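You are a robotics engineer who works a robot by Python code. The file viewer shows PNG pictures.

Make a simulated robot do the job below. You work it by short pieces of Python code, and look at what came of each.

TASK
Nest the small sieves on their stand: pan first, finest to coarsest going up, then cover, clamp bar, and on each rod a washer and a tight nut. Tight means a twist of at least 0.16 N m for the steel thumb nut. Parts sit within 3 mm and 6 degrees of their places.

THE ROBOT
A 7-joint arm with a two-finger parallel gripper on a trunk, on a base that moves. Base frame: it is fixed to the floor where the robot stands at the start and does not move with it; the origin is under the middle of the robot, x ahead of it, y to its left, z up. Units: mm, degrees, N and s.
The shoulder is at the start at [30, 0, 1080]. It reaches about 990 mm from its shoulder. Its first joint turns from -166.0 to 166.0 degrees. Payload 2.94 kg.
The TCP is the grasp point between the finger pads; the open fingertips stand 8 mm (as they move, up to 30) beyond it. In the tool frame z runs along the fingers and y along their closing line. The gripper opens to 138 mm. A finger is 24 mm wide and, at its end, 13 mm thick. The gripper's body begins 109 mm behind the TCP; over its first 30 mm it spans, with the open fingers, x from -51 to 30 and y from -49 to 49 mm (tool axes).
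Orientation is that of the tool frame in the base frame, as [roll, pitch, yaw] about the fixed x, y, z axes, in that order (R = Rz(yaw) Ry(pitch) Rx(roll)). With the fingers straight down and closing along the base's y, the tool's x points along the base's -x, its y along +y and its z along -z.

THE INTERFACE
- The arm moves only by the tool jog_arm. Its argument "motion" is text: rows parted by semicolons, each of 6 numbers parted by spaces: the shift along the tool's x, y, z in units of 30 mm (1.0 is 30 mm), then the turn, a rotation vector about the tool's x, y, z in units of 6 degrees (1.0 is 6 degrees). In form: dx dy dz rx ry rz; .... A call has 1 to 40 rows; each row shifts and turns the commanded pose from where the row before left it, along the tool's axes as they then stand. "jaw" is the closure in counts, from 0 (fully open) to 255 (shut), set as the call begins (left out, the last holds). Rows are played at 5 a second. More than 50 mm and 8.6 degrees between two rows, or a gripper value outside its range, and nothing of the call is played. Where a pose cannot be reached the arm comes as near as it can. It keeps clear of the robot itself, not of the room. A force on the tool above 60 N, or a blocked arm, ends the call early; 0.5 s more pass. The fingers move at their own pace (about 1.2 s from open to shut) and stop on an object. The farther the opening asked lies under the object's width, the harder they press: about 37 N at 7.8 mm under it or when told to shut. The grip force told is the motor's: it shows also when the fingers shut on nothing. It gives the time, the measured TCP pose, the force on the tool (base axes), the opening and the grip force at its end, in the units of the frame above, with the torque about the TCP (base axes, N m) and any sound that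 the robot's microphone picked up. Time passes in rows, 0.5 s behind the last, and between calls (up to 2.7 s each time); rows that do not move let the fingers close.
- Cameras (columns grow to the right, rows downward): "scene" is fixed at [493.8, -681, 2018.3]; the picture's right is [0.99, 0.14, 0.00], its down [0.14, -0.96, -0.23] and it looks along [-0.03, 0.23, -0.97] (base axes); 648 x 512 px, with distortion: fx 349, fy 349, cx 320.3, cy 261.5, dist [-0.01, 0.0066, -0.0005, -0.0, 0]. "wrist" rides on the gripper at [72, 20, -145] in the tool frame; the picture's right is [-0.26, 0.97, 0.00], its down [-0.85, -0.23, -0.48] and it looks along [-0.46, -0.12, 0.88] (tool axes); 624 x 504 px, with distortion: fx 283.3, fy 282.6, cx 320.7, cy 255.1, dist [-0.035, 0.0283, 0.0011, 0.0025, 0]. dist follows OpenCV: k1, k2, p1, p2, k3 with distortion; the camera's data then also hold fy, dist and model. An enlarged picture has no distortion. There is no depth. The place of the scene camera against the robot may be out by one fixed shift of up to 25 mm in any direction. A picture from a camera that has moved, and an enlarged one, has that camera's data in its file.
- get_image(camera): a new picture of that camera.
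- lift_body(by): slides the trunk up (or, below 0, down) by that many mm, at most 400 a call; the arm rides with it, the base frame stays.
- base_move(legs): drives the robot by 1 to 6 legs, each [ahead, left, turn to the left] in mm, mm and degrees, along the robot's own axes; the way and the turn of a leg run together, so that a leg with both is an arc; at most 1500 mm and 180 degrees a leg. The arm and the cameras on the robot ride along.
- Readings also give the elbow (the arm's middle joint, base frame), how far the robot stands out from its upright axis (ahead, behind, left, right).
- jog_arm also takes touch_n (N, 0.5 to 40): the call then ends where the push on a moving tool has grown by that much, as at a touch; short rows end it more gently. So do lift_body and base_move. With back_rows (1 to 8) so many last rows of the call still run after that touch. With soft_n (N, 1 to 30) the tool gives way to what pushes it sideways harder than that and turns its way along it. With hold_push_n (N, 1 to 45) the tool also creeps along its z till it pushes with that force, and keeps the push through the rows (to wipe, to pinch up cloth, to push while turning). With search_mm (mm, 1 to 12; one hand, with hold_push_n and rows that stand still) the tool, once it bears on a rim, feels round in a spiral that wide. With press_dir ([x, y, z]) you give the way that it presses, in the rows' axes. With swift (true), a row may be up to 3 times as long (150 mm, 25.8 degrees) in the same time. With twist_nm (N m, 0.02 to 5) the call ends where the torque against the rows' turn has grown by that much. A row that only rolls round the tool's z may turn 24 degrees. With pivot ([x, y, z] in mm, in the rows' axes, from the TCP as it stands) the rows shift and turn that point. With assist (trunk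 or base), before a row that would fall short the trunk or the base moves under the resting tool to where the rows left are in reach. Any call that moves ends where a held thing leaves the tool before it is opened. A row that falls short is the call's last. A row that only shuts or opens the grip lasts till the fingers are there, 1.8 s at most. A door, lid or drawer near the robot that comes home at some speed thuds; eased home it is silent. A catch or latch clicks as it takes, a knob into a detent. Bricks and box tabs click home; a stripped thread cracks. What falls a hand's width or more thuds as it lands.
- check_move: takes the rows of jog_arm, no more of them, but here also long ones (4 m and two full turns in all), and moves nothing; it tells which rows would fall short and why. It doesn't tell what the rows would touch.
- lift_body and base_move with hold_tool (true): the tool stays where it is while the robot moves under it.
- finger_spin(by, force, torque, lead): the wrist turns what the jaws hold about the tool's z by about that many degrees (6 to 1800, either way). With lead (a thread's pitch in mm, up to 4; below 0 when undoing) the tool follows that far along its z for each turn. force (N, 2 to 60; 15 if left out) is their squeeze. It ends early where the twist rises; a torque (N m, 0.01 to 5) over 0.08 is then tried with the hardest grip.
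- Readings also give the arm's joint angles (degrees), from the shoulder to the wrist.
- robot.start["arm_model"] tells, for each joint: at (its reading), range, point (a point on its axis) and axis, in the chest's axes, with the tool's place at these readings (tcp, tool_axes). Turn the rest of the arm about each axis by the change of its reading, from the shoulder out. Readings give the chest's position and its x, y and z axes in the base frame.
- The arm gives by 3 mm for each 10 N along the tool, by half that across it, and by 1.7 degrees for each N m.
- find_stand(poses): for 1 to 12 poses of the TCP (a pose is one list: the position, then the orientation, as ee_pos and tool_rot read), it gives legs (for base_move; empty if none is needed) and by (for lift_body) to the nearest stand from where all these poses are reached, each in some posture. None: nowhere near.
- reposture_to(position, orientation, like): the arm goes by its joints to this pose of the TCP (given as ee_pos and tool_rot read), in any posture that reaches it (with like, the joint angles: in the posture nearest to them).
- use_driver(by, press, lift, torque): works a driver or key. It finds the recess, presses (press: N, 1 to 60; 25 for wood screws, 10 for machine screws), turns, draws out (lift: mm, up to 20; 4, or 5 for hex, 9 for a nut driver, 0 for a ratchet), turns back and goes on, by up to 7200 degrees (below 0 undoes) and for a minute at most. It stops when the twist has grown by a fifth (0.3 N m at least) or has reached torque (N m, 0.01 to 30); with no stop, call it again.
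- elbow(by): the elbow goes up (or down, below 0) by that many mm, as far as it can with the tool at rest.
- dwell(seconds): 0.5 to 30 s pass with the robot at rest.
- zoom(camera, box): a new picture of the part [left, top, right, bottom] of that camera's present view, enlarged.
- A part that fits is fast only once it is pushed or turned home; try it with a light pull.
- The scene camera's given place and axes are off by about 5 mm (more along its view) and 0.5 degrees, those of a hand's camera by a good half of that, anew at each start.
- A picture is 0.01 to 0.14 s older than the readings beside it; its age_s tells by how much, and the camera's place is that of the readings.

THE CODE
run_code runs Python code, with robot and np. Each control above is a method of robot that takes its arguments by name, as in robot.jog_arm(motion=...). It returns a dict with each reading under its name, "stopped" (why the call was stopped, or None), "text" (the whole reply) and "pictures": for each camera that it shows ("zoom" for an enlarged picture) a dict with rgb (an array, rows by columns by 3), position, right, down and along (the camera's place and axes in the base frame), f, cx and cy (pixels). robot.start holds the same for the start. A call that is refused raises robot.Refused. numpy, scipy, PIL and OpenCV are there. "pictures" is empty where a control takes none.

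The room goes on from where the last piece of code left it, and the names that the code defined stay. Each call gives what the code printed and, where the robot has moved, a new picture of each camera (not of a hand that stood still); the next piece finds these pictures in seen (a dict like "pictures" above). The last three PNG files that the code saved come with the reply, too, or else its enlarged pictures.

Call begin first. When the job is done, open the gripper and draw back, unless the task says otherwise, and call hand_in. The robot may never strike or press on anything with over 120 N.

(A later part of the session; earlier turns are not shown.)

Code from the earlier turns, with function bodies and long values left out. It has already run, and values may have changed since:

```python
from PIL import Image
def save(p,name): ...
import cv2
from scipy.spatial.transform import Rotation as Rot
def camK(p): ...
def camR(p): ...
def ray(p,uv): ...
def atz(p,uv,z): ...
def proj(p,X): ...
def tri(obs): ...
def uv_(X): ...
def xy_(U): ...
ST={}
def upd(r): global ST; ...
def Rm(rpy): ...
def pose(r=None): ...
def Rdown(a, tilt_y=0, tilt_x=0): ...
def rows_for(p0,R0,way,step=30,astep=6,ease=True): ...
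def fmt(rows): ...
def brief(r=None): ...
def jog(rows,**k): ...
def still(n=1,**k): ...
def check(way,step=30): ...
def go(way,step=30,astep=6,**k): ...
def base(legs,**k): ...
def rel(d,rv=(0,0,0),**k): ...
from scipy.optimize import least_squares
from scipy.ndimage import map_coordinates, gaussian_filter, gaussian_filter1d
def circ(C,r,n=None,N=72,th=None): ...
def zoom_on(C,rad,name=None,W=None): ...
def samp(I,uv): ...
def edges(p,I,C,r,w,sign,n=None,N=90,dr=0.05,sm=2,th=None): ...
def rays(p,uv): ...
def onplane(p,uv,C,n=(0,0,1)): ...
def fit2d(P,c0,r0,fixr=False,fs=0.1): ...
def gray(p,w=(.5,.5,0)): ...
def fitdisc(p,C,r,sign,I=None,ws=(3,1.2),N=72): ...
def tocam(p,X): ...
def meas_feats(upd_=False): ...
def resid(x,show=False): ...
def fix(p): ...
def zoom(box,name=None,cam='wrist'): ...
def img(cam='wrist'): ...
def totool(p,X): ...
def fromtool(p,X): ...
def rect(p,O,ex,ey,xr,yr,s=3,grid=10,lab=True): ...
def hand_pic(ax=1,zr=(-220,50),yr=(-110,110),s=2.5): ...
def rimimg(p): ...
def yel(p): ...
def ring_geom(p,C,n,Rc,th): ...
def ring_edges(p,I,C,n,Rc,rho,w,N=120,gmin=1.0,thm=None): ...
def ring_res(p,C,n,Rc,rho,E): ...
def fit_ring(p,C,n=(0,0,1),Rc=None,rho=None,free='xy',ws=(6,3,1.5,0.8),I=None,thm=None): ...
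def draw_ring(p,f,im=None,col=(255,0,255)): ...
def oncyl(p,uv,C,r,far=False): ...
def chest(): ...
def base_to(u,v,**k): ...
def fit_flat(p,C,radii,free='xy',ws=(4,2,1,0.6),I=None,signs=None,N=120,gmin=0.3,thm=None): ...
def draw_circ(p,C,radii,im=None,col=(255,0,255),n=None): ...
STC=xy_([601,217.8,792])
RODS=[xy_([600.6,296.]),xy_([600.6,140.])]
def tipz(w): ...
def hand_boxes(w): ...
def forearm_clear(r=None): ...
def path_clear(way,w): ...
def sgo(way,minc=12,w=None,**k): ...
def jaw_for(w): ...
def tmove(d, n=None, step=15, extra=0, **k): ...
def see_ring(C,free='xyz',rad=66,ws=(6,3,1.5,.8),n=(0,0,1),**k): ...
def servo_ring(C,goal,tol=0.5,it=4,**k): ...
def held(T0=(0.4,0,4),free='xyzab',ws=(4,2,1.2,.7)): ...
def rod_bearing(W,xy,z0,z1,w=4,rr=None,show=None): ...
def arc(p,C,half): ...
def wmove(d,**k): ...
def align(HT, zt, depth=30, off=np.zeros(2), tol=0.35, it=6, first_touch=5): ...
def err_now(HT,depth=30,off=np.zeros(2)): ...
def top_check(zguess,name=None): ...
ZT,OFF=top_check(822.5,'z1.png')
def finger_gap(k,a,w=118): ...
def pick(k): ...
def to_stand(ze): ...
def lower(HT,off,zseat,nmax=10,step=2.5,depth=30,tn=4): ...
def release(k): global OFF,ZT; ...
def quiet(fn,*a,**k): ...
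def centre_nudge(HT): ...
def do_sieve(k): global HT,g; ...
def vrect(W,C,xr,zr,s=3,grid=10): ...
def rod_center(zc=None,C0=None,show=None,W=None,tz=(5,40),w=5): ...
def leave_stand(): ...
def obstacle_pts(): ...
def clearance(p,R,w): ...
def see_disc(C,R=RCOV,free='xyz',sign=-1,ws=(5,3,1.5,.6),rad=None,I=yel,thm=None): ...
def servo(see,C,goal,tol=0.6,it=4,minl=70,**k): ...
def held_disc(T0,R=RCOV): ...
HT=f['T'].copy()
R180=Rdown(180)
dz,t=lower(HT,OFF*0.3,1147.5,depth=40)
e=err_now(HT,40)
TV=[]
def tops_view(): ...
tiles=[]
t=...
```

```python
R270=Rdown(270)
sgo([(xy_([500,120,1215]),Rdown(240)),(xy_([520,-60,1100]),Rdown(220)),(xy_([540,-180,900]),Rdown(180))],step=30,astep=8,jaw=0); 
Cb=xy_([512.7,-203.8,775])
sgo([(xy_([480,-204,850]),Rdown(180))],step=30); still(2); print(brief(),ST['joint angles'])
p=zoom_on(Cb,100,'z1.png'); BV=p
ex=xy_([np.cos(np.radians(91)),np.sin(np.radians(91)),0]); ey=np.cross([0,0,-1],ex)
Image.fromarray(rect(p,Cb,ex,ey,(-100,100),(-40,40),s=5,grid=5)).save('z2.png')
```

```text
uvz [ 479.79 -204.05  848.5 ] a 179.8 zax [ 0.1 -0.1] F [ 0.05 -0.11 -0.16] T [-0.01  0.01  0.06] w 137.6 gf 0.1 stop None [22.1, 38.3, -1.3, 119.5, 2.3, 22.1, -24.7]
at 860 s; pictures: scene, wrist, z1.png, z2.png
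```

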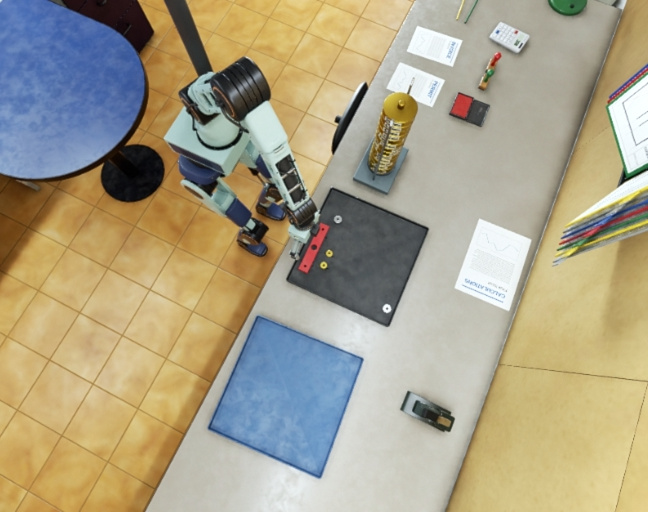

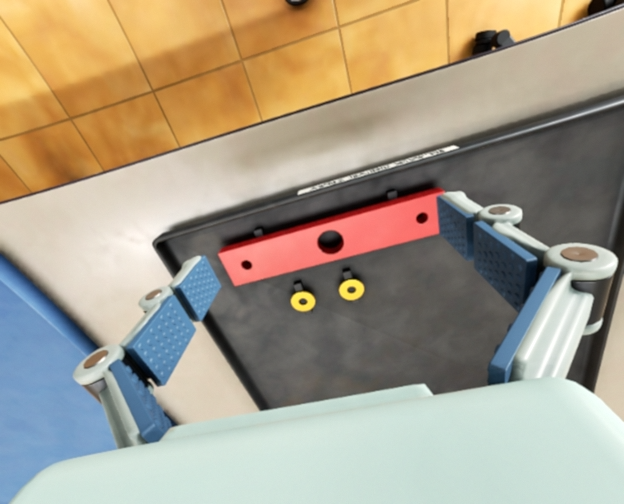

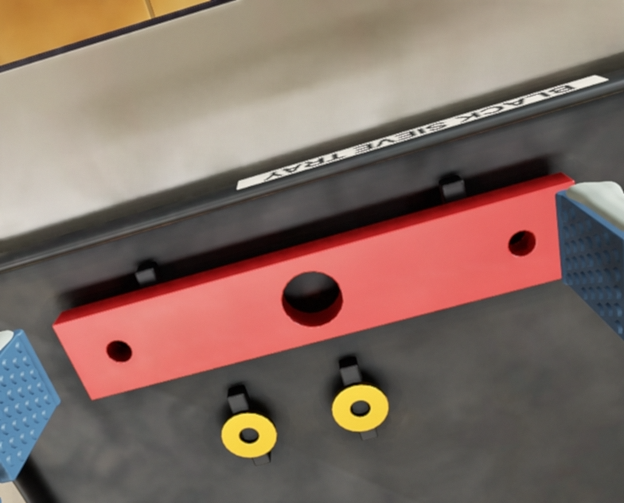

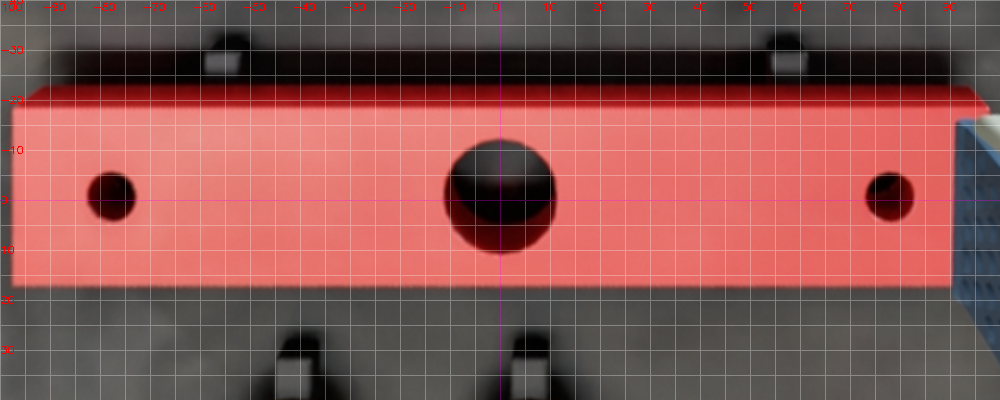

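```python
def redI(p):
    a=np.asarray(p['rgb'],float); return gaussian_filter(a[...,0]-0.7*a[...,1],0.8)
BL,BW,BH,HR,CR=97.8,17.95,77.85,4.88,11.4
def bar_model():
    P=[];N=[]
    for x in np.arange(-94,95,3.):
        for s_ in (1,-1): P.append((x,s_*BW)); N.append((0,s_))
    for y in np.arange(-15,16,2.):
        for s_ in (1,-1): P.append((s_*BL,y)); N.append((s_,0))
    for c,r,n in [(BH,HR,24),(-BH,HR,24),(0,CR,36)]:
        for t in np.linspace(0,2*np.pi,n,endpoint=False): P.append((c+r*np.cos(t),r*np.sin(t))); N.append((-np.cos(t),-np.sin(t)))
    return np.c_[P,np.zeros(len(P))],np.c_[N,np.zeros(len(P))]
BP,BN=bar_model()
def fit_model(pics,Ifn,MP,MN,C,R,free=6,ws=(4,2,1,.6),gmin=0.6,sign=-1):
    # pose in the tool frame of each picture (C,R in tool axes); pictures taken at rest
    Is=[Ifn(p) for p in pics]; C=np.array(C,float)
    for w in ws:
        O=[];V=[];K=[];Nn=[]
        for p,I in zip(pics,Is):
            ss=np.arange(-w,w+1e-6,.05); Q=C+(MP[:,None]+ss[None,:,None]*MN[:,None])@R.T
            Qw=fromtool(p,Q.reshape(-1,3)); uv=proj(p,Qw).reshape(len(MP),len(ss),2)
            g=gaussian_filter1d(samp(I,uv),3,axis=1,order=1); g=np.abs(g) if sign==0 else sign*g
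            k=g.argmax(1); i=np.arange(len(MP)); e=uv[i,k]
            ok=(k>1)&(k<len(ss)-2)&(g[i,k]>gmin)&(e[:,0]>3)&(e[:,0]<I.shape[1]-4)&(e[:,1]>3)&(e[:,1]<I.shape[0]-4)
            o=totool(p,p['position']); O.append(np.tile(o,(ok.sum(),1))); V.append(Q[i,k][ok]-o); K.append(i[ok])
        O,V,K=map(np.concatenate,(O,V,K))
        def unp(x):
            y=np.zeros(6); y[:len(x)]=x; return C+[y[0],y[1],y[3]],R@Rot.from_rotvec(np.array([y[4],y[5],y[2]])/60).as_matrix()
        def f(x):
            c,r=unp(x); o=(O-c)@r; v=V@r; X=o-v*(o[:,2:]/v[:,2:]); return np.r_[((X-MP[K])*MN[K]).sum(1),np.array(x)*1e-3]
        s=least_squares(f,np.zeros(free),loss='cauchy',f_scale=max(.08,w/6)); res=f(s.x); C,R=unp(s.x)
    return dict(T=C,R=R,inl=int((np.abs(res)<.2).sum()),n=len(res),ang=Rot.from_matrix(R).as_euler('xyz',degrees=True),pics=pics)
def draw_model(p,f,MP):
    im=np.array(p['rgb']).copy()
    for q in proj(p,fromtool(p,f['T']+MP@f['R'].T)): cv2.circle(im,(int(round(q[0])),int(round(q[1]))),1,(0,255,255),-1)
    return im
def see_bar(T,yaw=0,free=4,ws=(4,2,1,.6),R=None):
    W=img(); R=Rot.from_euler('z',yaw,degrees=True).as_matrix() if R is None else R
    pics=[zoom_on(fromtool(W,np.array(T)+R[:,0]*x),42,W=W) for x in (66,0,-66)]
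    f=fit_model(pics,redI,BP,BN,T,R,free=free,ws=ws); print('  bar in tool',f['T'],'ang',f['ang'],f['inl'],'/',f['n']); return f
def show_bar(f,name='z1.png'): Image.fromarray(np.hstack([draw_model(p,f,BP) for p in f['pics']])).save(name)
sgo([(np.r_[Cb[:2],850],Rdown(271))],step=30,astep=8,jaw=jaw_for(52)); still(3); print(brief(),ST['joint angles'])
fb=see_bar(totool(img(),Cb)); show_bar(fb)
```

```text
uvz [ 513.19 -203.7   850.3 ] a 271.1 zax [-0.2 -0.2] F [-0.1   0.15 -0.08] T [ 0.02 -0.03  0.02] w 51.9 gf 0.0 stop None [37.7, 42.6, 19.9, 113.3, -28.7, 29.1, -87.9]
  bar in tool [-0.56 -0.45 74.76] ang [0.   0.   0.12] 260 / 272
at 864 s; pictures: scene, wrist, z1.png
```

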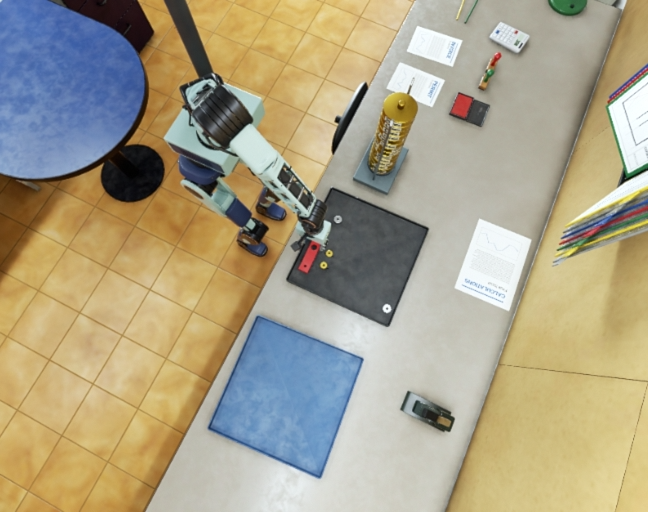

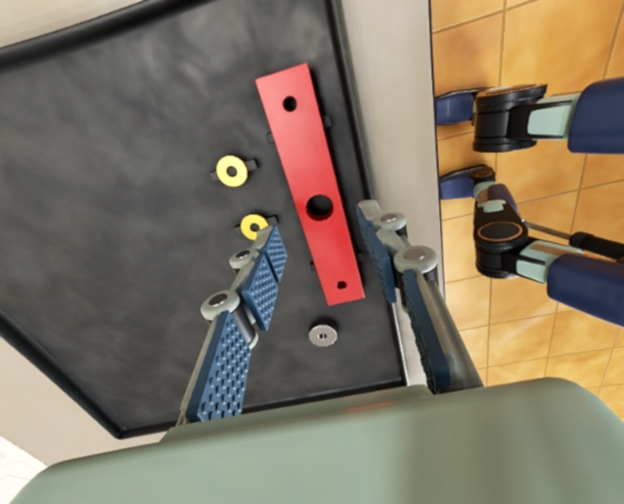

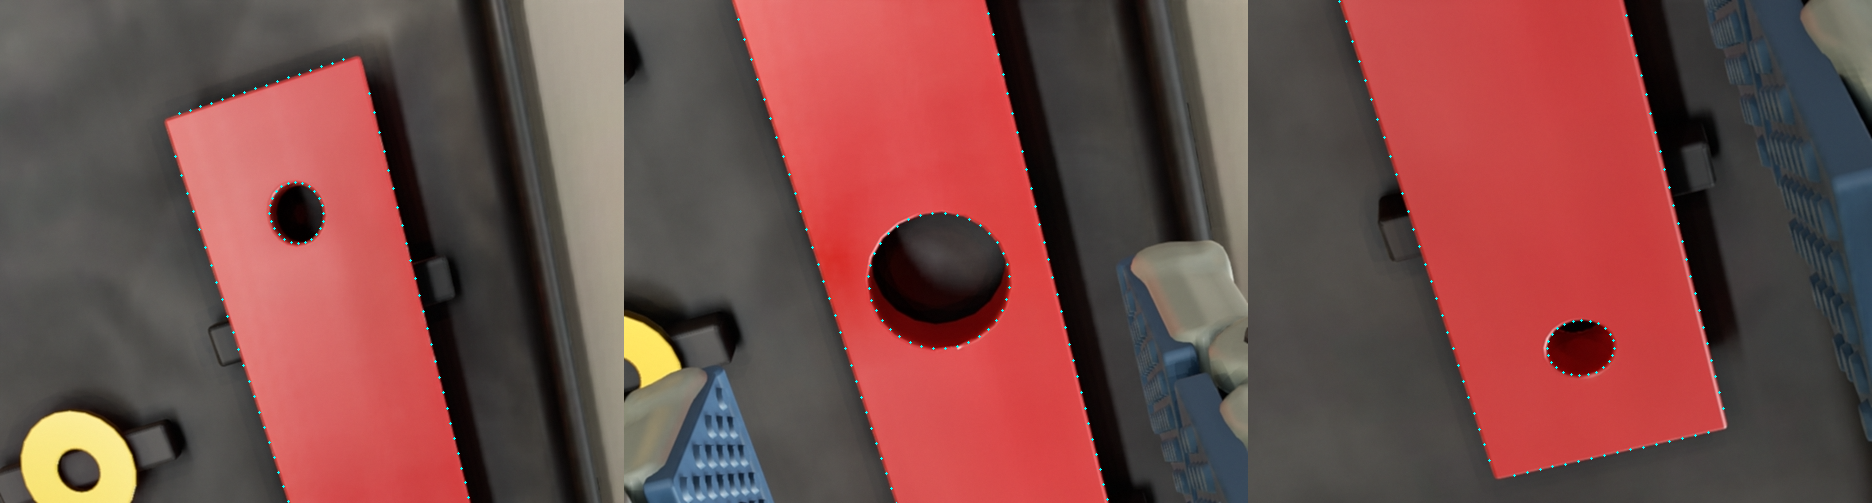

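```python
still(3,jaw=jaw_for(48))
def servo_bar(fb,goal,tol=0.6,it=4,**k):
    for i in range(it):
        e=fb['T']-goal
        if np.linalg.norm(e[:2])<tol and abs(e[2])<0.8: break
        if np.linalg.norm(e)<3: e=e*0.8
        r=tmove(e,extra=1,**k); assert not r['stopped']
        fb=see_bar(fb['T']-e); assert fb['inl']>150
    return fb
fb=servo_bar(fb,np.array([0.4,-0.2,36]),tol=1.2)
fb=servo_bar(fb,np.array([0.4,-0.2,20.5]),touch_n=4); print(brief())
for j in (jaw_for(39),jaw_for(33),jaw_for(25)):
    r=still(3,jaw=j); print(j,brief())
fb0=see_bar(fb['T'],free=6)
r=tmove([0,0,-25],step=6,extra=3); print(brief())
fb=see_bar(fb['T'],free=6); show_bar(fb)
```

```text
bar in tool [ 0.45  1.05 35.76] ang [0.  0.  0.1] 265 / 272
  bar in tool [ 0.42 -0.61 35.6 ] ang [0.   0.   0.13] 262 / 274
  bar in tool [ 2.29  0.43 21.57] ang [0.   0.   0.12] 268 / 274
  bar in tool [ 0.14 -0.41 20.61] ang [0.   0.   0.12] 264 / 274
uvz [ 511.7 -202.6  795.1] a 271.1 zax [-0.2 -0.2] F [-0.13 -0.25  0.3 ] T [-0.    0.01 -0.04] w 48.0 gf 0.0 stop None
183 uvz [ 511.73 -202.7   795.1 ] a 271.1 zax [-0.2 -0.2] F [ 0.25 -0.04  0.28] T [-0.02 -0.01 -0.01] w 38.9 gf 0.1 stop None
194 uvz [ 511.73 -202.7   795.2 ] a 271.1 zax [-0.2 -0.2] F [ 0.08 -0.26  0.19] T [-0.08  0.02  0.  ] w 36.0 gf 11.5 stop None
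209 uvz [ 511.79 -202.57  795.2 ] a 271.1 zax [-0.2 -0.2] F [0.11 0.24 0.44] T [0.22 0.05 0.  ] w 36.0 gf 35.9 stop None
  bar in tool [ 0.02 -0.18 20.82] ang [ 0.43 -0.07  0.1 ] 257 / 276
uvz [ 511.65 -205.13  819.4 ] a 271.1 zax [-0.2 -0.1] F [ 0.23 -0.15 -1.98] T [-0.02 -0.01 -0.02] w 36.0 gf 36.2 stop None
  bar in tool [ 0.02 -0.18 20.78] ang [ 0.41 -0.05  0.1 ] 258 / 276
at 872 s; pictures: scene, wrist, z1.png
```

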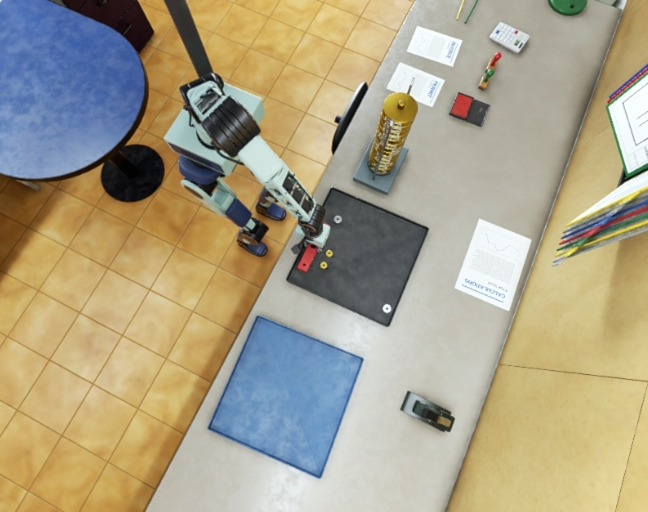

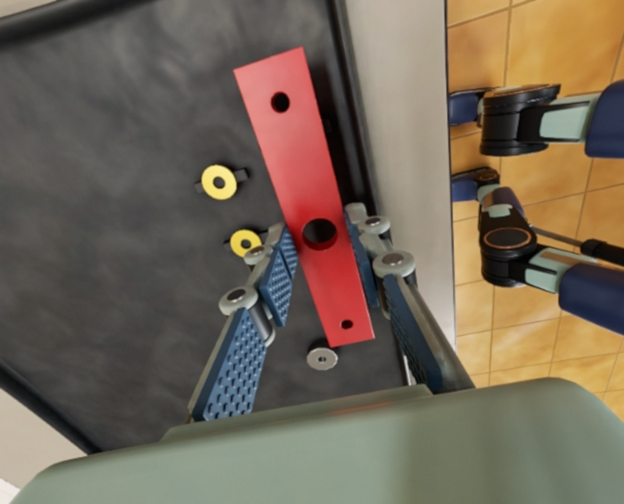

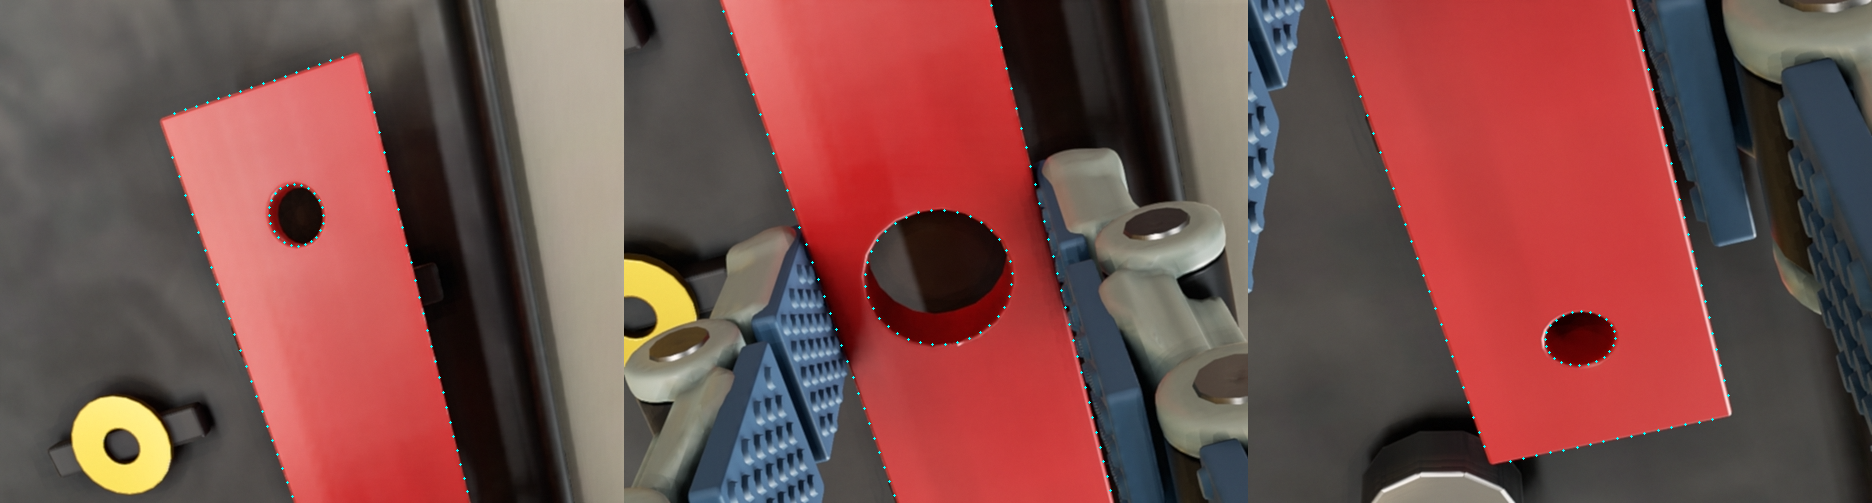

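```python
ZROD=1151.6
def find_top(X,r=2.97,search=3.5,W=None,p=None,rad=11,vis=None):
    p=p or zoom_on(X,rad,W=W); s_=16; h=search+r+1
    im=rect(p,X,[1,0,0],[0,1,0],(-h,h),(-h,h),s=s_,grid=0).astype(float); im=gaussian_filter(im,(1.2,1.2,0))
    gy,gx=np.gradient(im,axis=(0,1)); n=im.shape[0]
    th=np.linspace(0,2*np.pi,64,endpoint=False); sc=np.zeros((n,n))
    for t in th:
        g=np.sqrt(np.linalg.norm(gx*np.cos(t)+gy*np.sin(t),axis=2)).astype(np.float32)
        sc+=cv2.warpAffine(g,np.float32([[1,0,-r*s_*np.cos(t)],[0,1,-r*s_*np.sin(t)]]),(n,n))/len(th)
    gm=np.sqrt(np.linalg.norm(np.hypot(gx,gy),axis=2)); k=int((r-.45)*s_); yy,xx=np.mgrid[-k:k+1,-k:k+1]; ker=(xx**2+yy**2<=k*k).astype(float); ker/=ker.sum()
    sc-=1.0*cv2.filter2D(gm,-1,ker)
    m=int((r+1)*s_); sub=sc[m:n-m,m:n-m]; j,i=np.unravel_index(sub.argmax(),sub.shape)
    C=np.array(X,float)+[(i+m)/s_-h,(j+m)/s_-h,0]
    if vis is not None: vis.append(cv2.resize(draw_circ(p,C,[r]),(416,336),interpolation=cv2.INTER_AREA))
    return C,p,float(sub.max())
BT=fb['T'].copy(); BR=fb['R'].copy(); RB=Rdown(269.9)
sgo([(np.r_[Cb[:2],900],RB),(xy_([520,-120,1100]),RB),(xy_([490,0,1220]),RB),(xy_([500,218,1220]),RB),(xy_([568,218,1200]),RB)],step=30,astep=8); still(2); print(brief(),ST['joint angles'])
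fb=see_bar(BT,free=6,R=BR,ws=(2,1,.6))
def both_tops():
    W=img(); vis=[]; o=[find_top(np.r_[r_,ZROD],W=W,vis=vis) for r_ in RODS]; T=[totool(p,C) for C,p,s_ in o]
    d=T[1]-T[0]; yaw=np.degrees(np.arctan2(d[1],d[0])); print('  tops',T[0],T[1],'scores',[round(x[2],2) for x in o],'spacing %.2f yaw in tool %.2f'%(np.linalg.norm(d),yaw))
    Image.fromarray(np.hstack(vis)).save('z1.png'); return T,yaw
T,yaw=both_tops()
```

```text
uvz [ 566.33  219.23 1201.1 ] a 269.7 zax [0.1 0.2] F [ 0.16  0.01 -1.87] T [0.02 0.02 0.01] w 36.0 gf 35.4 stop None [0.4, 31.5, 47.4, 71.7, -22.6, 85.9, -45.4]
  bar in tool [ 0.1  -0.23 21.07] ang [-0.23 -0.18  0.09] 227 / 276
  tops [-78.81 -33.76  49.72] [ 77.55 -34.06  49.19] scores [3.73, 6.58] spacing 156.37 yaw in tool -0.11
at 880 s; pictures: scene, wrist, z1.png
```

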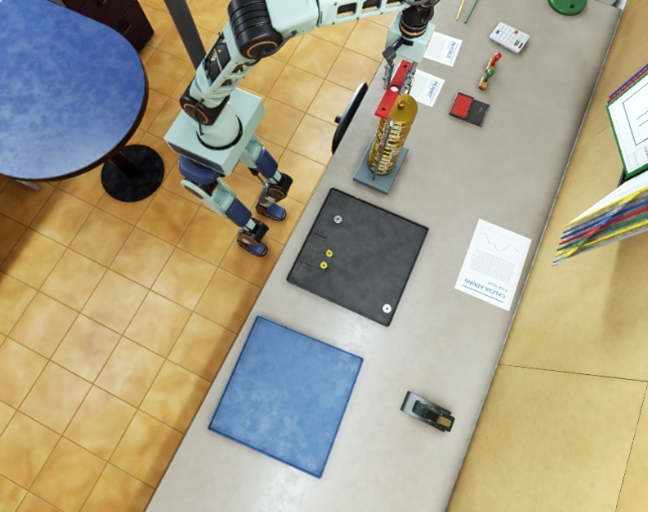

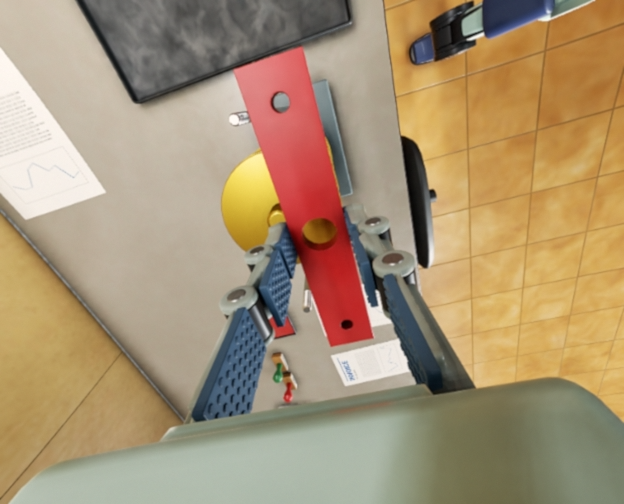

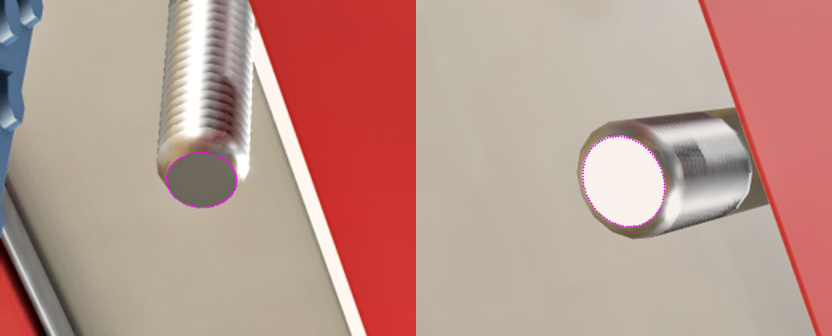

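```python
r=jog([np.r_[0,0,0,0,0,-0.2/6],np.zeros(6),np.zeros(6)]); T,yaw=both_tops()
HN=BT+BR@np.array([BH,0,0]); print('near hole',HN)
e=T[1]-HN; r=tmove([e[0],e[1],0],step=10,extra=1); r=tmove([0,0,T[1][2]-37],step=4,extra=1,touch_n=3); print(brief())
vis=[]; C,p,s_=find_top(np.r_[RODS[1],ZROD],vis=vis,search=2.5); print(totool(p,C),s_); save(p,'z1.png'); Image.fromarray(vis[0]).save('z2.png')
```

```text
tops [-78.73 -33.77  49.62] [ 77.64 -34.06  49.08] scores [3.59, 6.71] spacing 156.37 yaw in tool -0.10
near hole [77.87 -0.04 20.84]
uvz [ 601.45  218.44 1188.5 ] a 270.1 zax [0.2 0.1] F [-0.17 -0.47 -1.9 ] T [-0.01  0.02  0.01] w 36.0 gf 36.2 stop None
[78.52  0.31 37.44] 5.740536268524725
at 883 s; pictures: scene, wrist, z1.png, z2.png
```

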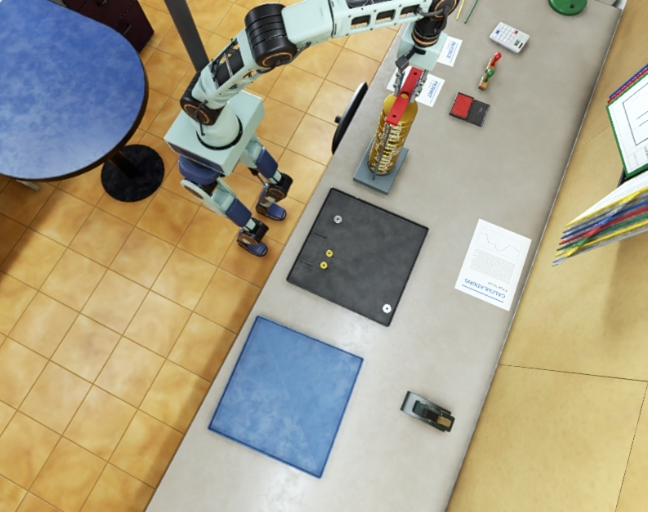

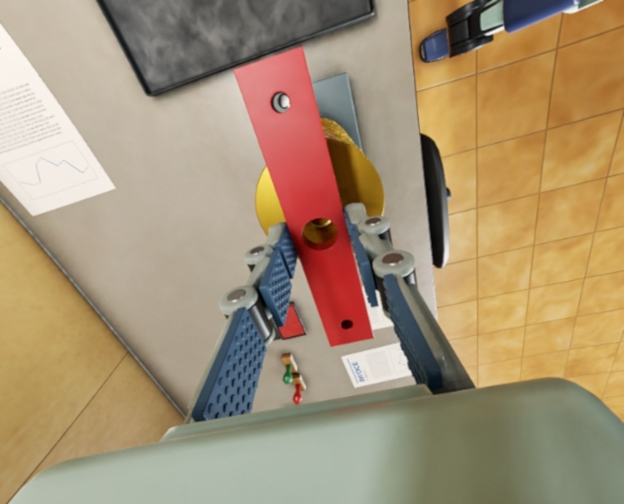

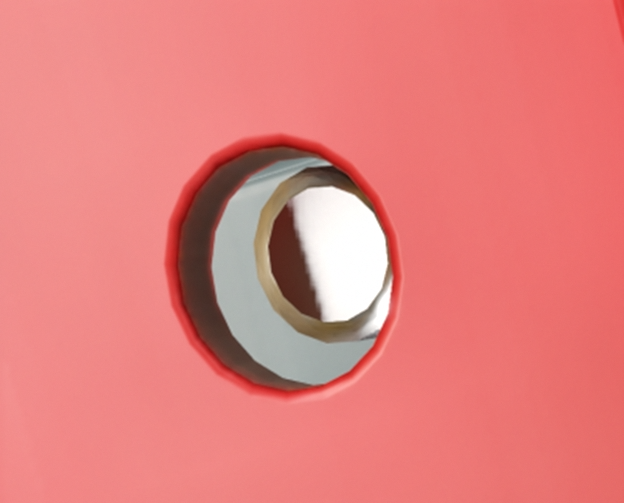

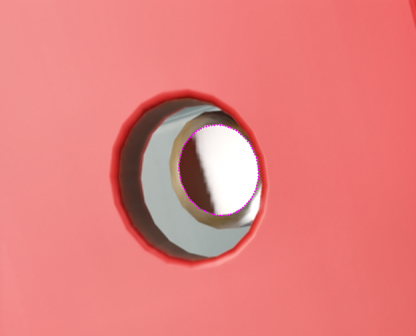

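```python
def bar_err():
    C,p,s_=find_top(np.r_[RODS[1],ZROD],search=2.5); T=totool(p,C); return T[:2]-HN[:2],T[2],s_,p
e,tz,s_,p=bar_err()
for i in range(10):
    c=np.clip(e*0.55,-.6,.6) if np.linalg.norm(e)>0.25 else np.zeros(2)
    r=tmove([*c,1.5],n=2,touch_n=3); e,tz,s_,p=bar_err()
    print('rod top at tool z %.1f err %s score %.1f'%(tz,e,s_),brief())
    if r['stopped'] or tz<26: break
save(p,'z1.png')
```

```text
rod top at tool z 36.1 err [0.9  0.52] score 5.7 uvz [ 601.08  218.95 1186.7 ] a 270.1 zax [0.2 0.1] F [ 0.21 -0.35 -1.8 ] T [-0.03  0.    0.  ] w 36.0 gf 35.6 stop None
rod top at tool z 33.8 err [-0.24 -0.9 ] score 5.3 uvz [ 600.31  218.4  1187.1 ] a 270.1 zax [0.2 0.1] F [-0.45 -0.24 -1.7 ] T [-0.03  0.03  0.01] w 36.0 gf 36.4 stop None
rod top at tool z 34.3 err [0.7  0.36] score 6.9 uvz [ 600.56  219.63 1183.5 ] a 270.1 zax [0.2 0.1] F [ 0.57  0.18 -2.9 ] T [ 0.01  0.   -0.01] w 36.0 gf 35.7 stop None
rod top at tool z 31.2 err [-0.99  0.2 ] score 7.6 uvz [ 600.16  217.2  1183.8 ] a 270.1 zax [0.2 0.2] F [-0.23 -0.28 -1.  ] T [ 0.   -0.04  0.02] w 36.0 gf 35.7 stop None
rod top at tool z 28.9 err [ 0.02 -0.59] score 8.0 uvz [ 599.47  219.08 1180.5 ] a 270.1 zax [0.2 0.1] F [ 0.28 -0.23 -2.  ] T [ 0.04  0.02 -0.03] w 36.0 gf 35.9 stop None
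rod top at tool z 27.9 err [ 0.31 -0.5 ] score 9.0 uvz [ 600.57  218.9  1179.  ] a 270.1 zax [0.2 0.1] F [ 0.05 -0.82 -2.5 ] T [ 0.01 -0.02 -0.01] w 36.0 gf 35.7 stop None
rod top at tool z 26.2 err [-0.13 -1.04] score 8.5 uvz [ 598.98  218.3  1178.3 ] a 270.1 zax [0.2 0.1] F [-0.36 -0.85 -1.6 ] T [ 0.   -0.01 -0.03] w 36.0 gf 36.0 stop None
rod top at tool z 24.2 err [0.95 0.53] score 8.7 uvz [ 601.09  220.94 1175.5 ] a 270.1 zax [0.2 0.1] F [ 0.07  0.13 -2.6 ] T [-0.02 -0.03  0.02] w 36.0 gf 35.8 stop None
at 889 s; pictures: scene, wrist, z1.png
```

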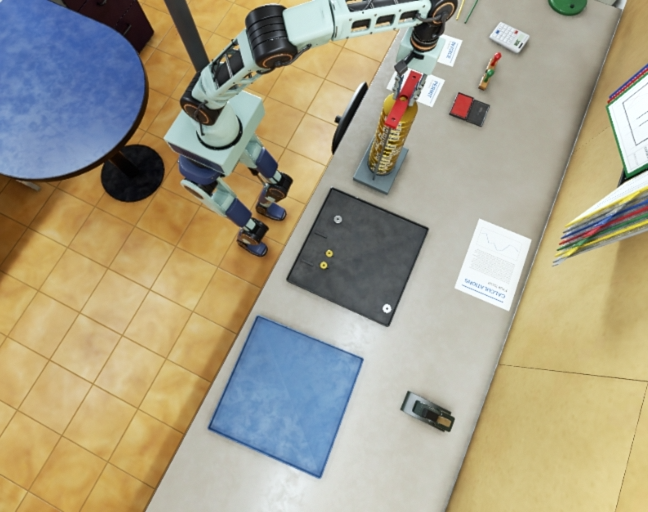

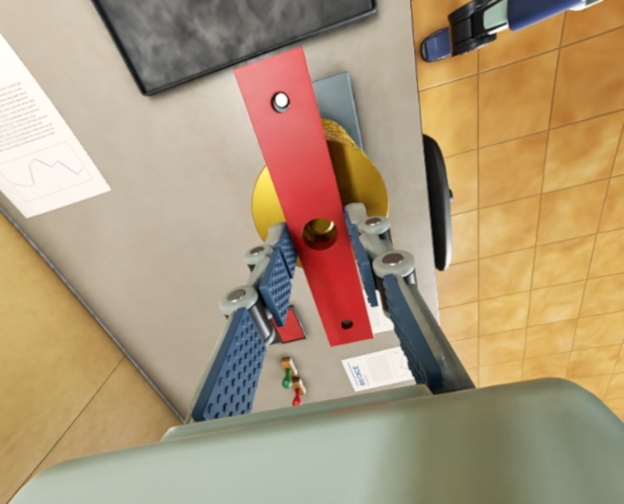

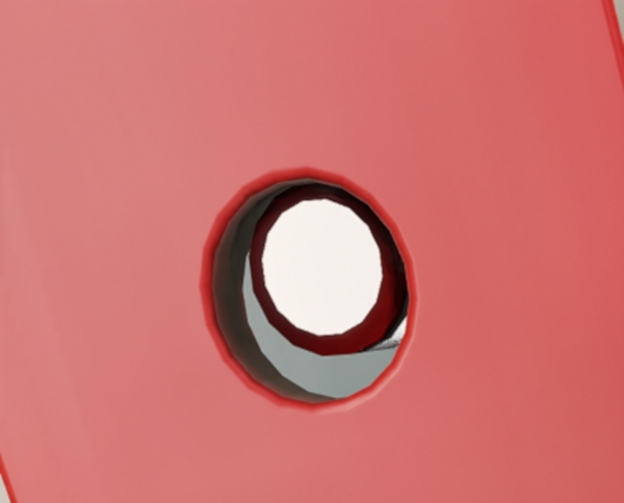

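```python
for i in range(14):
    c=np.clip(e*0.4,-.5,.5) if np.linalg.norm(e)>0.4 else np.zeros(2)
    r=tmove([*c,2.7],n=3,touch_n=4); e,tz,s_,p=bar_err()
    print('tz %.1f err %s score %.1f'%(tz,e,s_),brief()[:130])
    if r['stopped']: break
fb=see_bar(BT,free=6,R=BR,ws=(2,1,.6)); show_bar(fb)
```

```text
tz 22.0 err [0.2  0.85] score 8.9 uvz [ 601.36  220.08 1173.5 ] a 270.0 zax [0.2 0.1] F [-0.76  0.08 -1.9 ] T [-0.02  0.04 -0.04] w 36.0 gf 35.9 stop None
tz 17.6 err [-1.14  0.26] score 7.9 uvz [ 601.5   217.62 1170.9 ] a 270.1 zax [0.2 0.1] F [-0.38  0.2  -2.3 ] T [ 0.   -0.01 -0.01] w 36.0 gf 36.4 stop None
tz 16.5 err [0.2  0.24] score 7.8 uvz [ 600.1   218.75 1167.8 ] a 270.1 zax [0.2 0.1] F [-0.16 -0.15 -3.3 ] T [0.   0.02 0.01] w 36.0 gf 35.8 stop None
tz 14.1 err [-0.14  0.74] score 7.2 uvz [ 602.13  217.6  1163.6 ] a 270.0 zax [0.1 0.1] F [ 0.32 -0.01 -2.  ] T [ 0.01  0.07 -0.03] w 36.0 gf 36.1 stop None
tz 12.1 err [-0.1   0.81] score 7.6 uvz [ 601.03  219.46 1164.7 ] a 270.0 zax [0.1 0.1] F [ 0.02 -0.41 -1.9 ] T [-0.    0.01  0.02] w 36.0 gf 36.3 stop None
tz 8.1 err [-0.56 -0.19] score 7.0 uvz [ 599.51  217.94 1160.2 ] a 270.1 zax [0.2 0.1] F [-0.54 -0.27 -3.2 ] T [-0.02 -0.01  0.01] w 36.0 gf 35.6 stop None
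tz 5.3 err [ 0.41 -0.99] score 7.1 uvz [ 599.34  218.83 1157.6 ] a 270.0 zax [0.3 0.2] F [ 0.22 -0.04 -2.2 ] T [-0.   -0.06 -0.08] w 36.0 gf 36.1 stop None
tz 3.2 err [-0.07 -0.39] score 7.2 uvz [ 599.94  218.91 1154.5 ] a 270.1 zax [0.2 0.2] F [-0.63  0.33 -1.9 ] T [-0.    0.04 -0.02] w 36.0 gf 35.8 stop None
tz -0.7 err [0.83 0.69] score 6.9 uvz [ 601.95  221.21 1152.1 ] a 270.0 zax [0.2 0.1] F [-0.66  0.11 -1.5 ] T [-0.01  0.01 -0.04] w 36.0 gf 35.8 stop None
tz -3.2 err [0.27 0.63] score 7.3 uvz [ 601.04  220.09 1149.3 ] a 270.1 zax [0.2 0. ] F [ 0.69 -0.2  -0.6 ] T [-0.09 -0.01  0.01] w 36.0 gf 35.5 stop None
tz -2.4 err [-0.39 -0.23] score 7.0 uvz [ 598.7   216.85 1148.1 ] a 270.1 zax [ 0.  -0.1] F [-0.81  0.59 -1.8 ] T [ 0.03 -0.01  0.01] w 36.0 gf 35.8 stop stopped in r
  bar in tool [ 0.04 -0.2  21.16] ang [ 0.21 -0.13  0.12] 205 / 254
at 900 s; pictures: scene, wrist, z1.png
```

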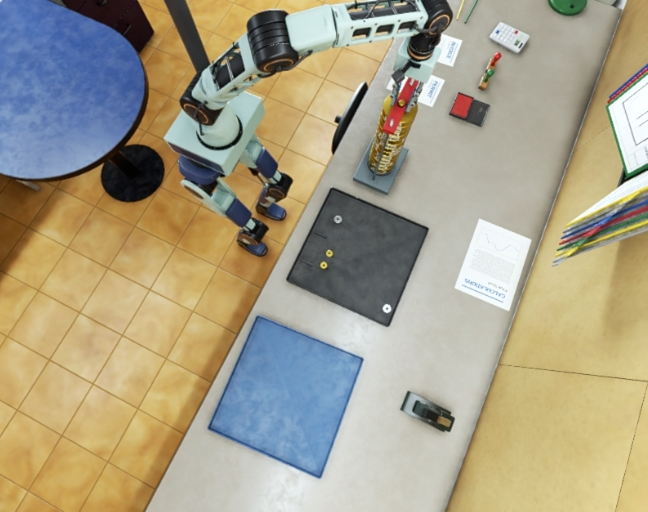

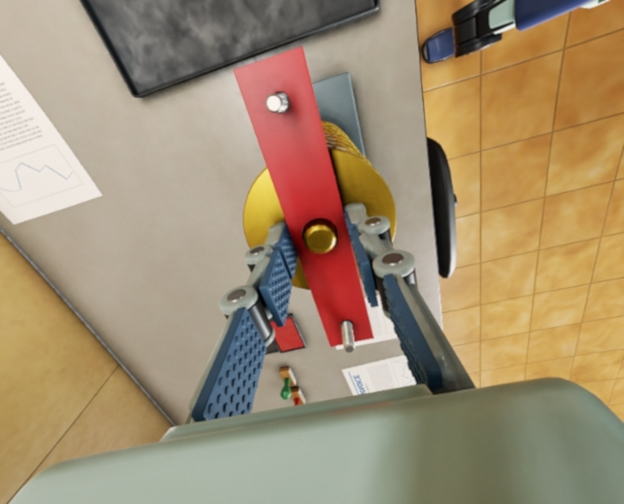

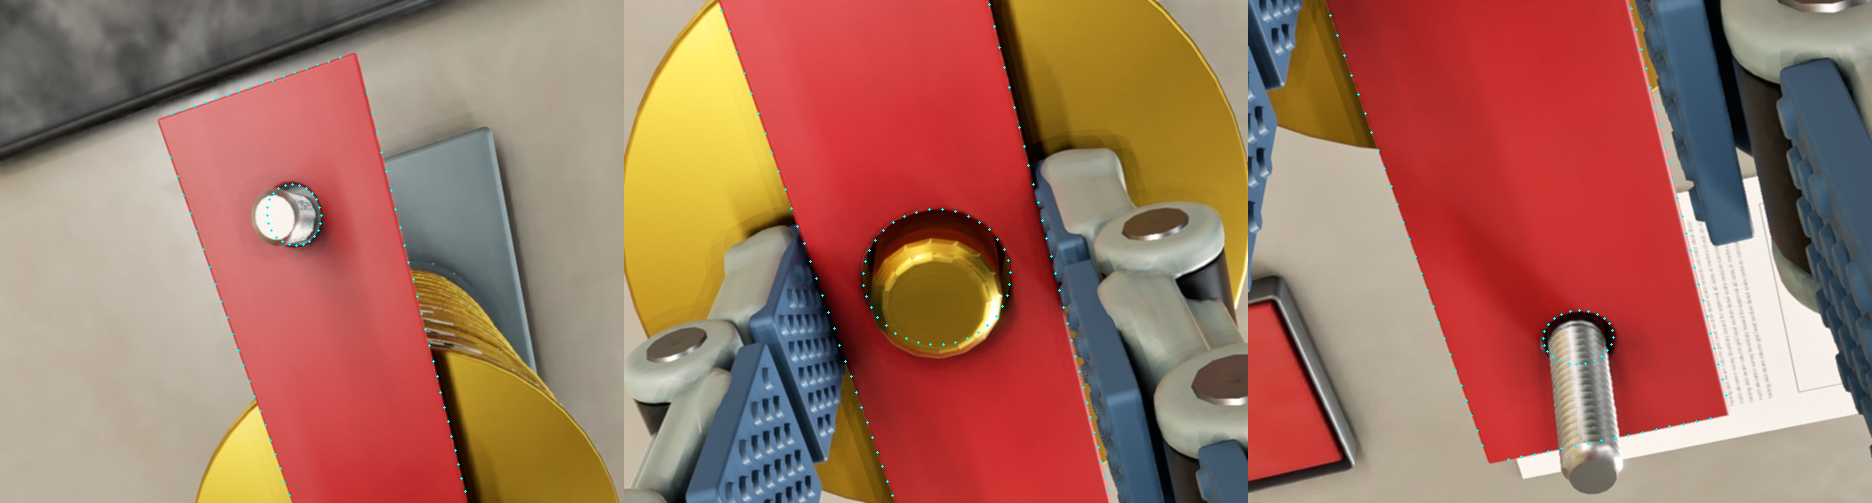

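```python
r=still(4,jaw=jaw_for(50)); r=wmove([0,0,55],step=8,extra=2,touch_n=5); print(brief())
ZBAR=1127.4
BPo=BP[:len(BP)-84]; BNo=BN[:len(BP)-84]   # outline only
def see_bar_world(Cw,az,sg,ws=(3,1.5,.8,.5),free=4):
    # bar outline near the rod at side sg (+1 left rod A, -1 right rod B); bar x axis points to +v
    W=img(); ex=xy_([np.cos(np.radians(az)),np.sin(np.radians(az)),0]); Rw=np.column_stack([ex,np.cross([0,0,-1],ex),[0,0,-1]])
    tp,tR=W['tool']; T=totool(W,Cw); R=tR.T@Rw
    pics=[zoom_on(Cw+ex*x*sg,34,W=W) for x in (76,10,-70)]
    f=fit_model(pics,redI,BPo,BNo,T,R,free=free,ws=ws); f['W']=W; return f
CBW=np.r_[STC[:2],ZBAR]; REF={}
for sg,i in ((-1,1),(1,0)):
    out=[]
    for z in (1225,1215):
        sgo([(np.r_[RODS[i],z],R180)],step=30,astep=8,jaw=jaw_for(24)); still(2)
        f=see_bar_world(CBW,89.9,sg); vis=[]; W=f['W']
        zb=fromtool(W,f['T']+f['R'][:,0]*sg*BH)[2]
        C,p,s_=find_top(np.r_[RODS[i],zb+24.2],W=W,vis=vis); loc=(totool(p,C)-f['T'])@f['R']; out.append(loc)
        print(sg,'bar',f['T'],f['ang'],f['inl'],f['n'],'zb %.1f'%zb,'rod in bar frame',loc,'%.1f'%s_,ST['joint angles'])
    REF[sg]=np.mean(out,0)
Image.fromarray(np.hstack([draw_model(p,f,BPo) for p in f['pics']])).save('z1.png'); Image.fromarray(vis[0]).save('z2.png')
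```

```text
uvz [ 598.46  218.97 1205.9 ] a 270.1 zax [ 0.  -0.1] F [ 0.18 -0.38  0.1 ] T [-0.03  0.01 -0.01] w 50.4 gf 0.0 stop None
-1 bar [ 2.46 77.36 95.58] [ 0.26 -0.28 89.84] 129 129 zb 1127.2 rod in bar frame [-77.48   0.24 -24.2 ] 6.4 [-0.7, 27.3, 30.0, 68.4, -13.2, 87.1, 28.9]
-1 bar [-0.   78.09 88.67] [-0.37  0.05 90.33] 121 131 zb 1127.6 rod in bar frame [-77.47   0.14 -24.2 ] 6.9 [-0.8, 27.9, 29.9, 68.7, -13.4, 87.2, 28.6]
1 bar [ -0.56 -78.54  96.74] [ 0.13 -0.1  89.71] 120 120 zb 1127.9 rod in bar frame [ 78.17   0.63 -24.2 ] 6.6 [-23.0, 43.0, 28.0, 41.6, -18.9, 98.3, 41.9]
1 bar [  0.09 -79.    88.45] [ 0.13 -0.14 89.8 ] 116 120 zb 1127.8 rod in bar frame [ 78.18   0.46 -24.2 ] 6.6 [-22.6, 42.8, 27.9, 43.5, -18.7, 96.7, 42.1]
at 912 s; pictures: scene, wrist, z1.png, z2.png
```

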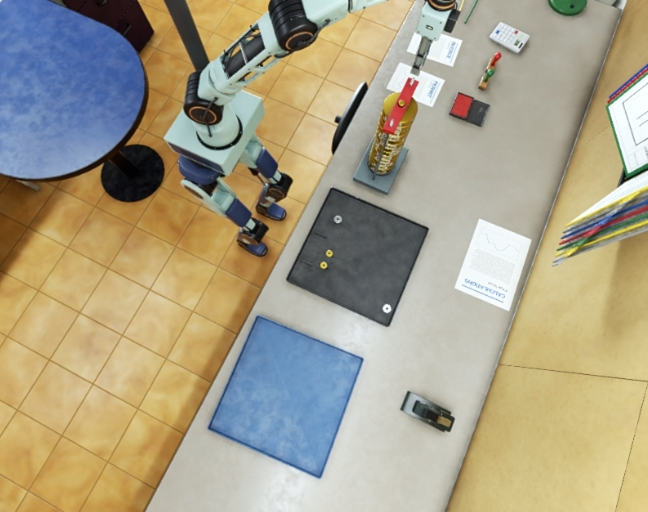

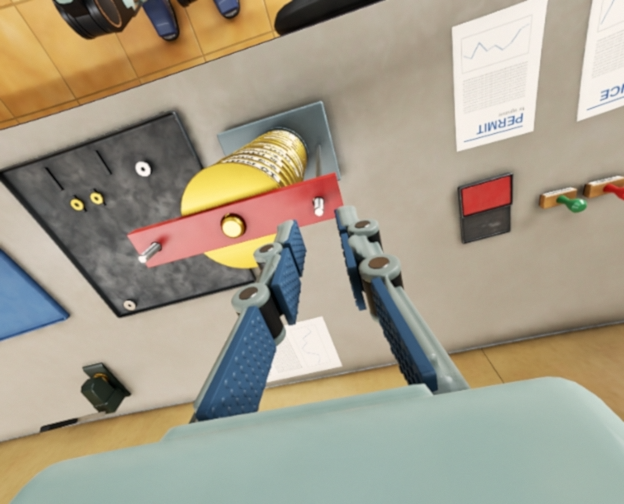

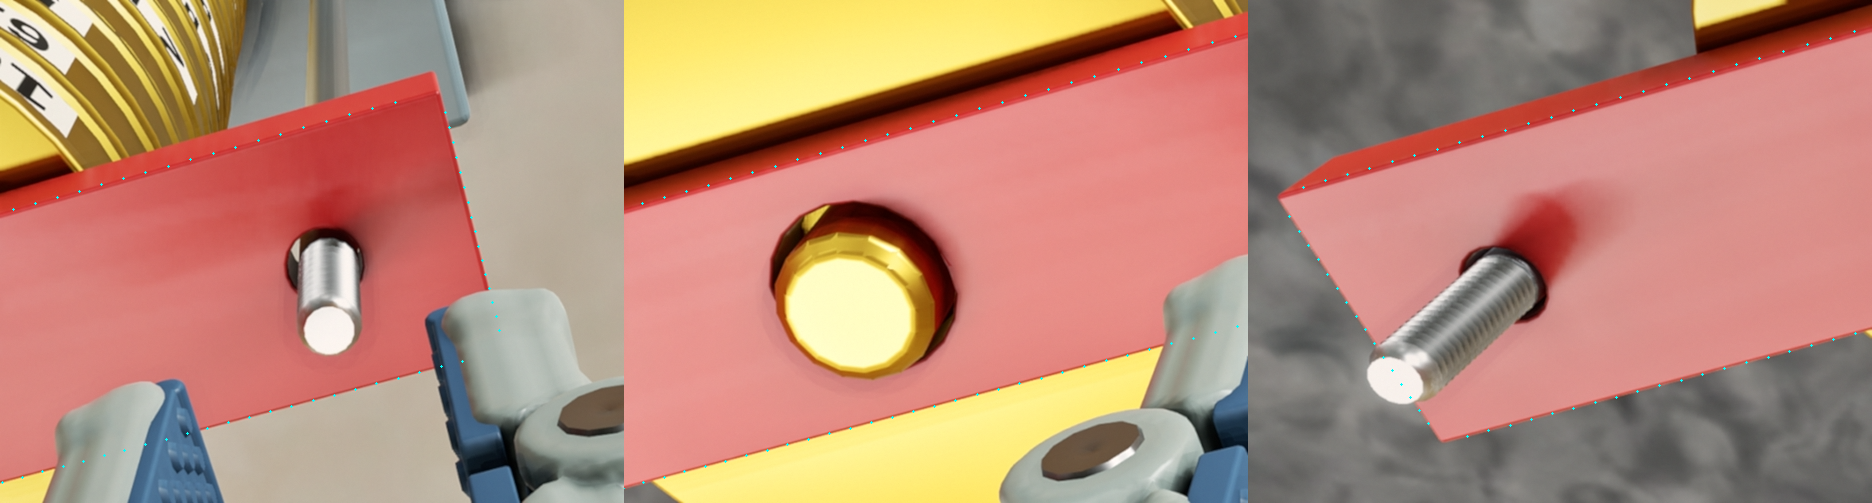

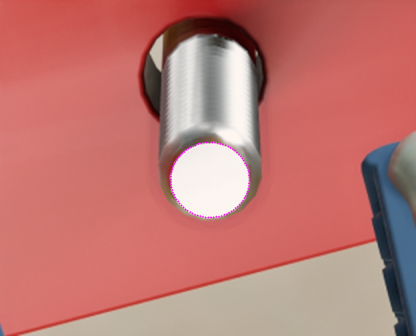

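```python
def to_tray(U,a=180,z=850,jaw=None):
    k={} if jaw is None else dict(jaw=jaw)
    sgo([(xy_([560,uv_(pose()[0])[1],1225]),pose()[1]),(xy_([500,100,1215]),R180),(xy_([540,-80,1100]),R180),(xy_([U[0],U[1],950]),Rdown(a)),(xy_([U[0],U[1],z]),Rdown(a))],step=30,astep=8,**k); still(2); print(brief())
RW=11.88
def see_washer(C,free='xy',ws=(3,1.5,.6),fixz=None):
    p=zoom_on(C,19); f=fit_flat(p,C,[RW],free=free,signs=[-1],I=yel(p),ws=ws); f['p']=p; f['T']=totool(p,f['C']); return f
Cw2=xy_([572.4,-197.8,766.2]); Cw1=xy_([573.3,-247.6,766.2])
to_tray([520,-198],z=830,jaw=jaw_for(60))
f=see_washer(Cw2,'xyz'); print(uv_(f['C']),f['inl']); p=f['p']
Image.fromarray(rect(p,f['C'],xy_([0,1,0]),xy_([1,0,0]),(-20,20),(-25,20),s=16,grid=2)).save('z1.png'); print(uv_(p['position']-f['C']))
```

```text
uvz [ 529.67 -199.1   830.2 ] a 180.4 zax [0.1 0.1] F [-0.4  -0.24  0.22] T [-0.03  0.   -0.01] w 59.3 gf 0.0 stop None
[ 572.41 -197.9   766.52] 124
[-114.8    16.71  207.64]
at 919 s; pictures: scene, wrist, z1.png
```

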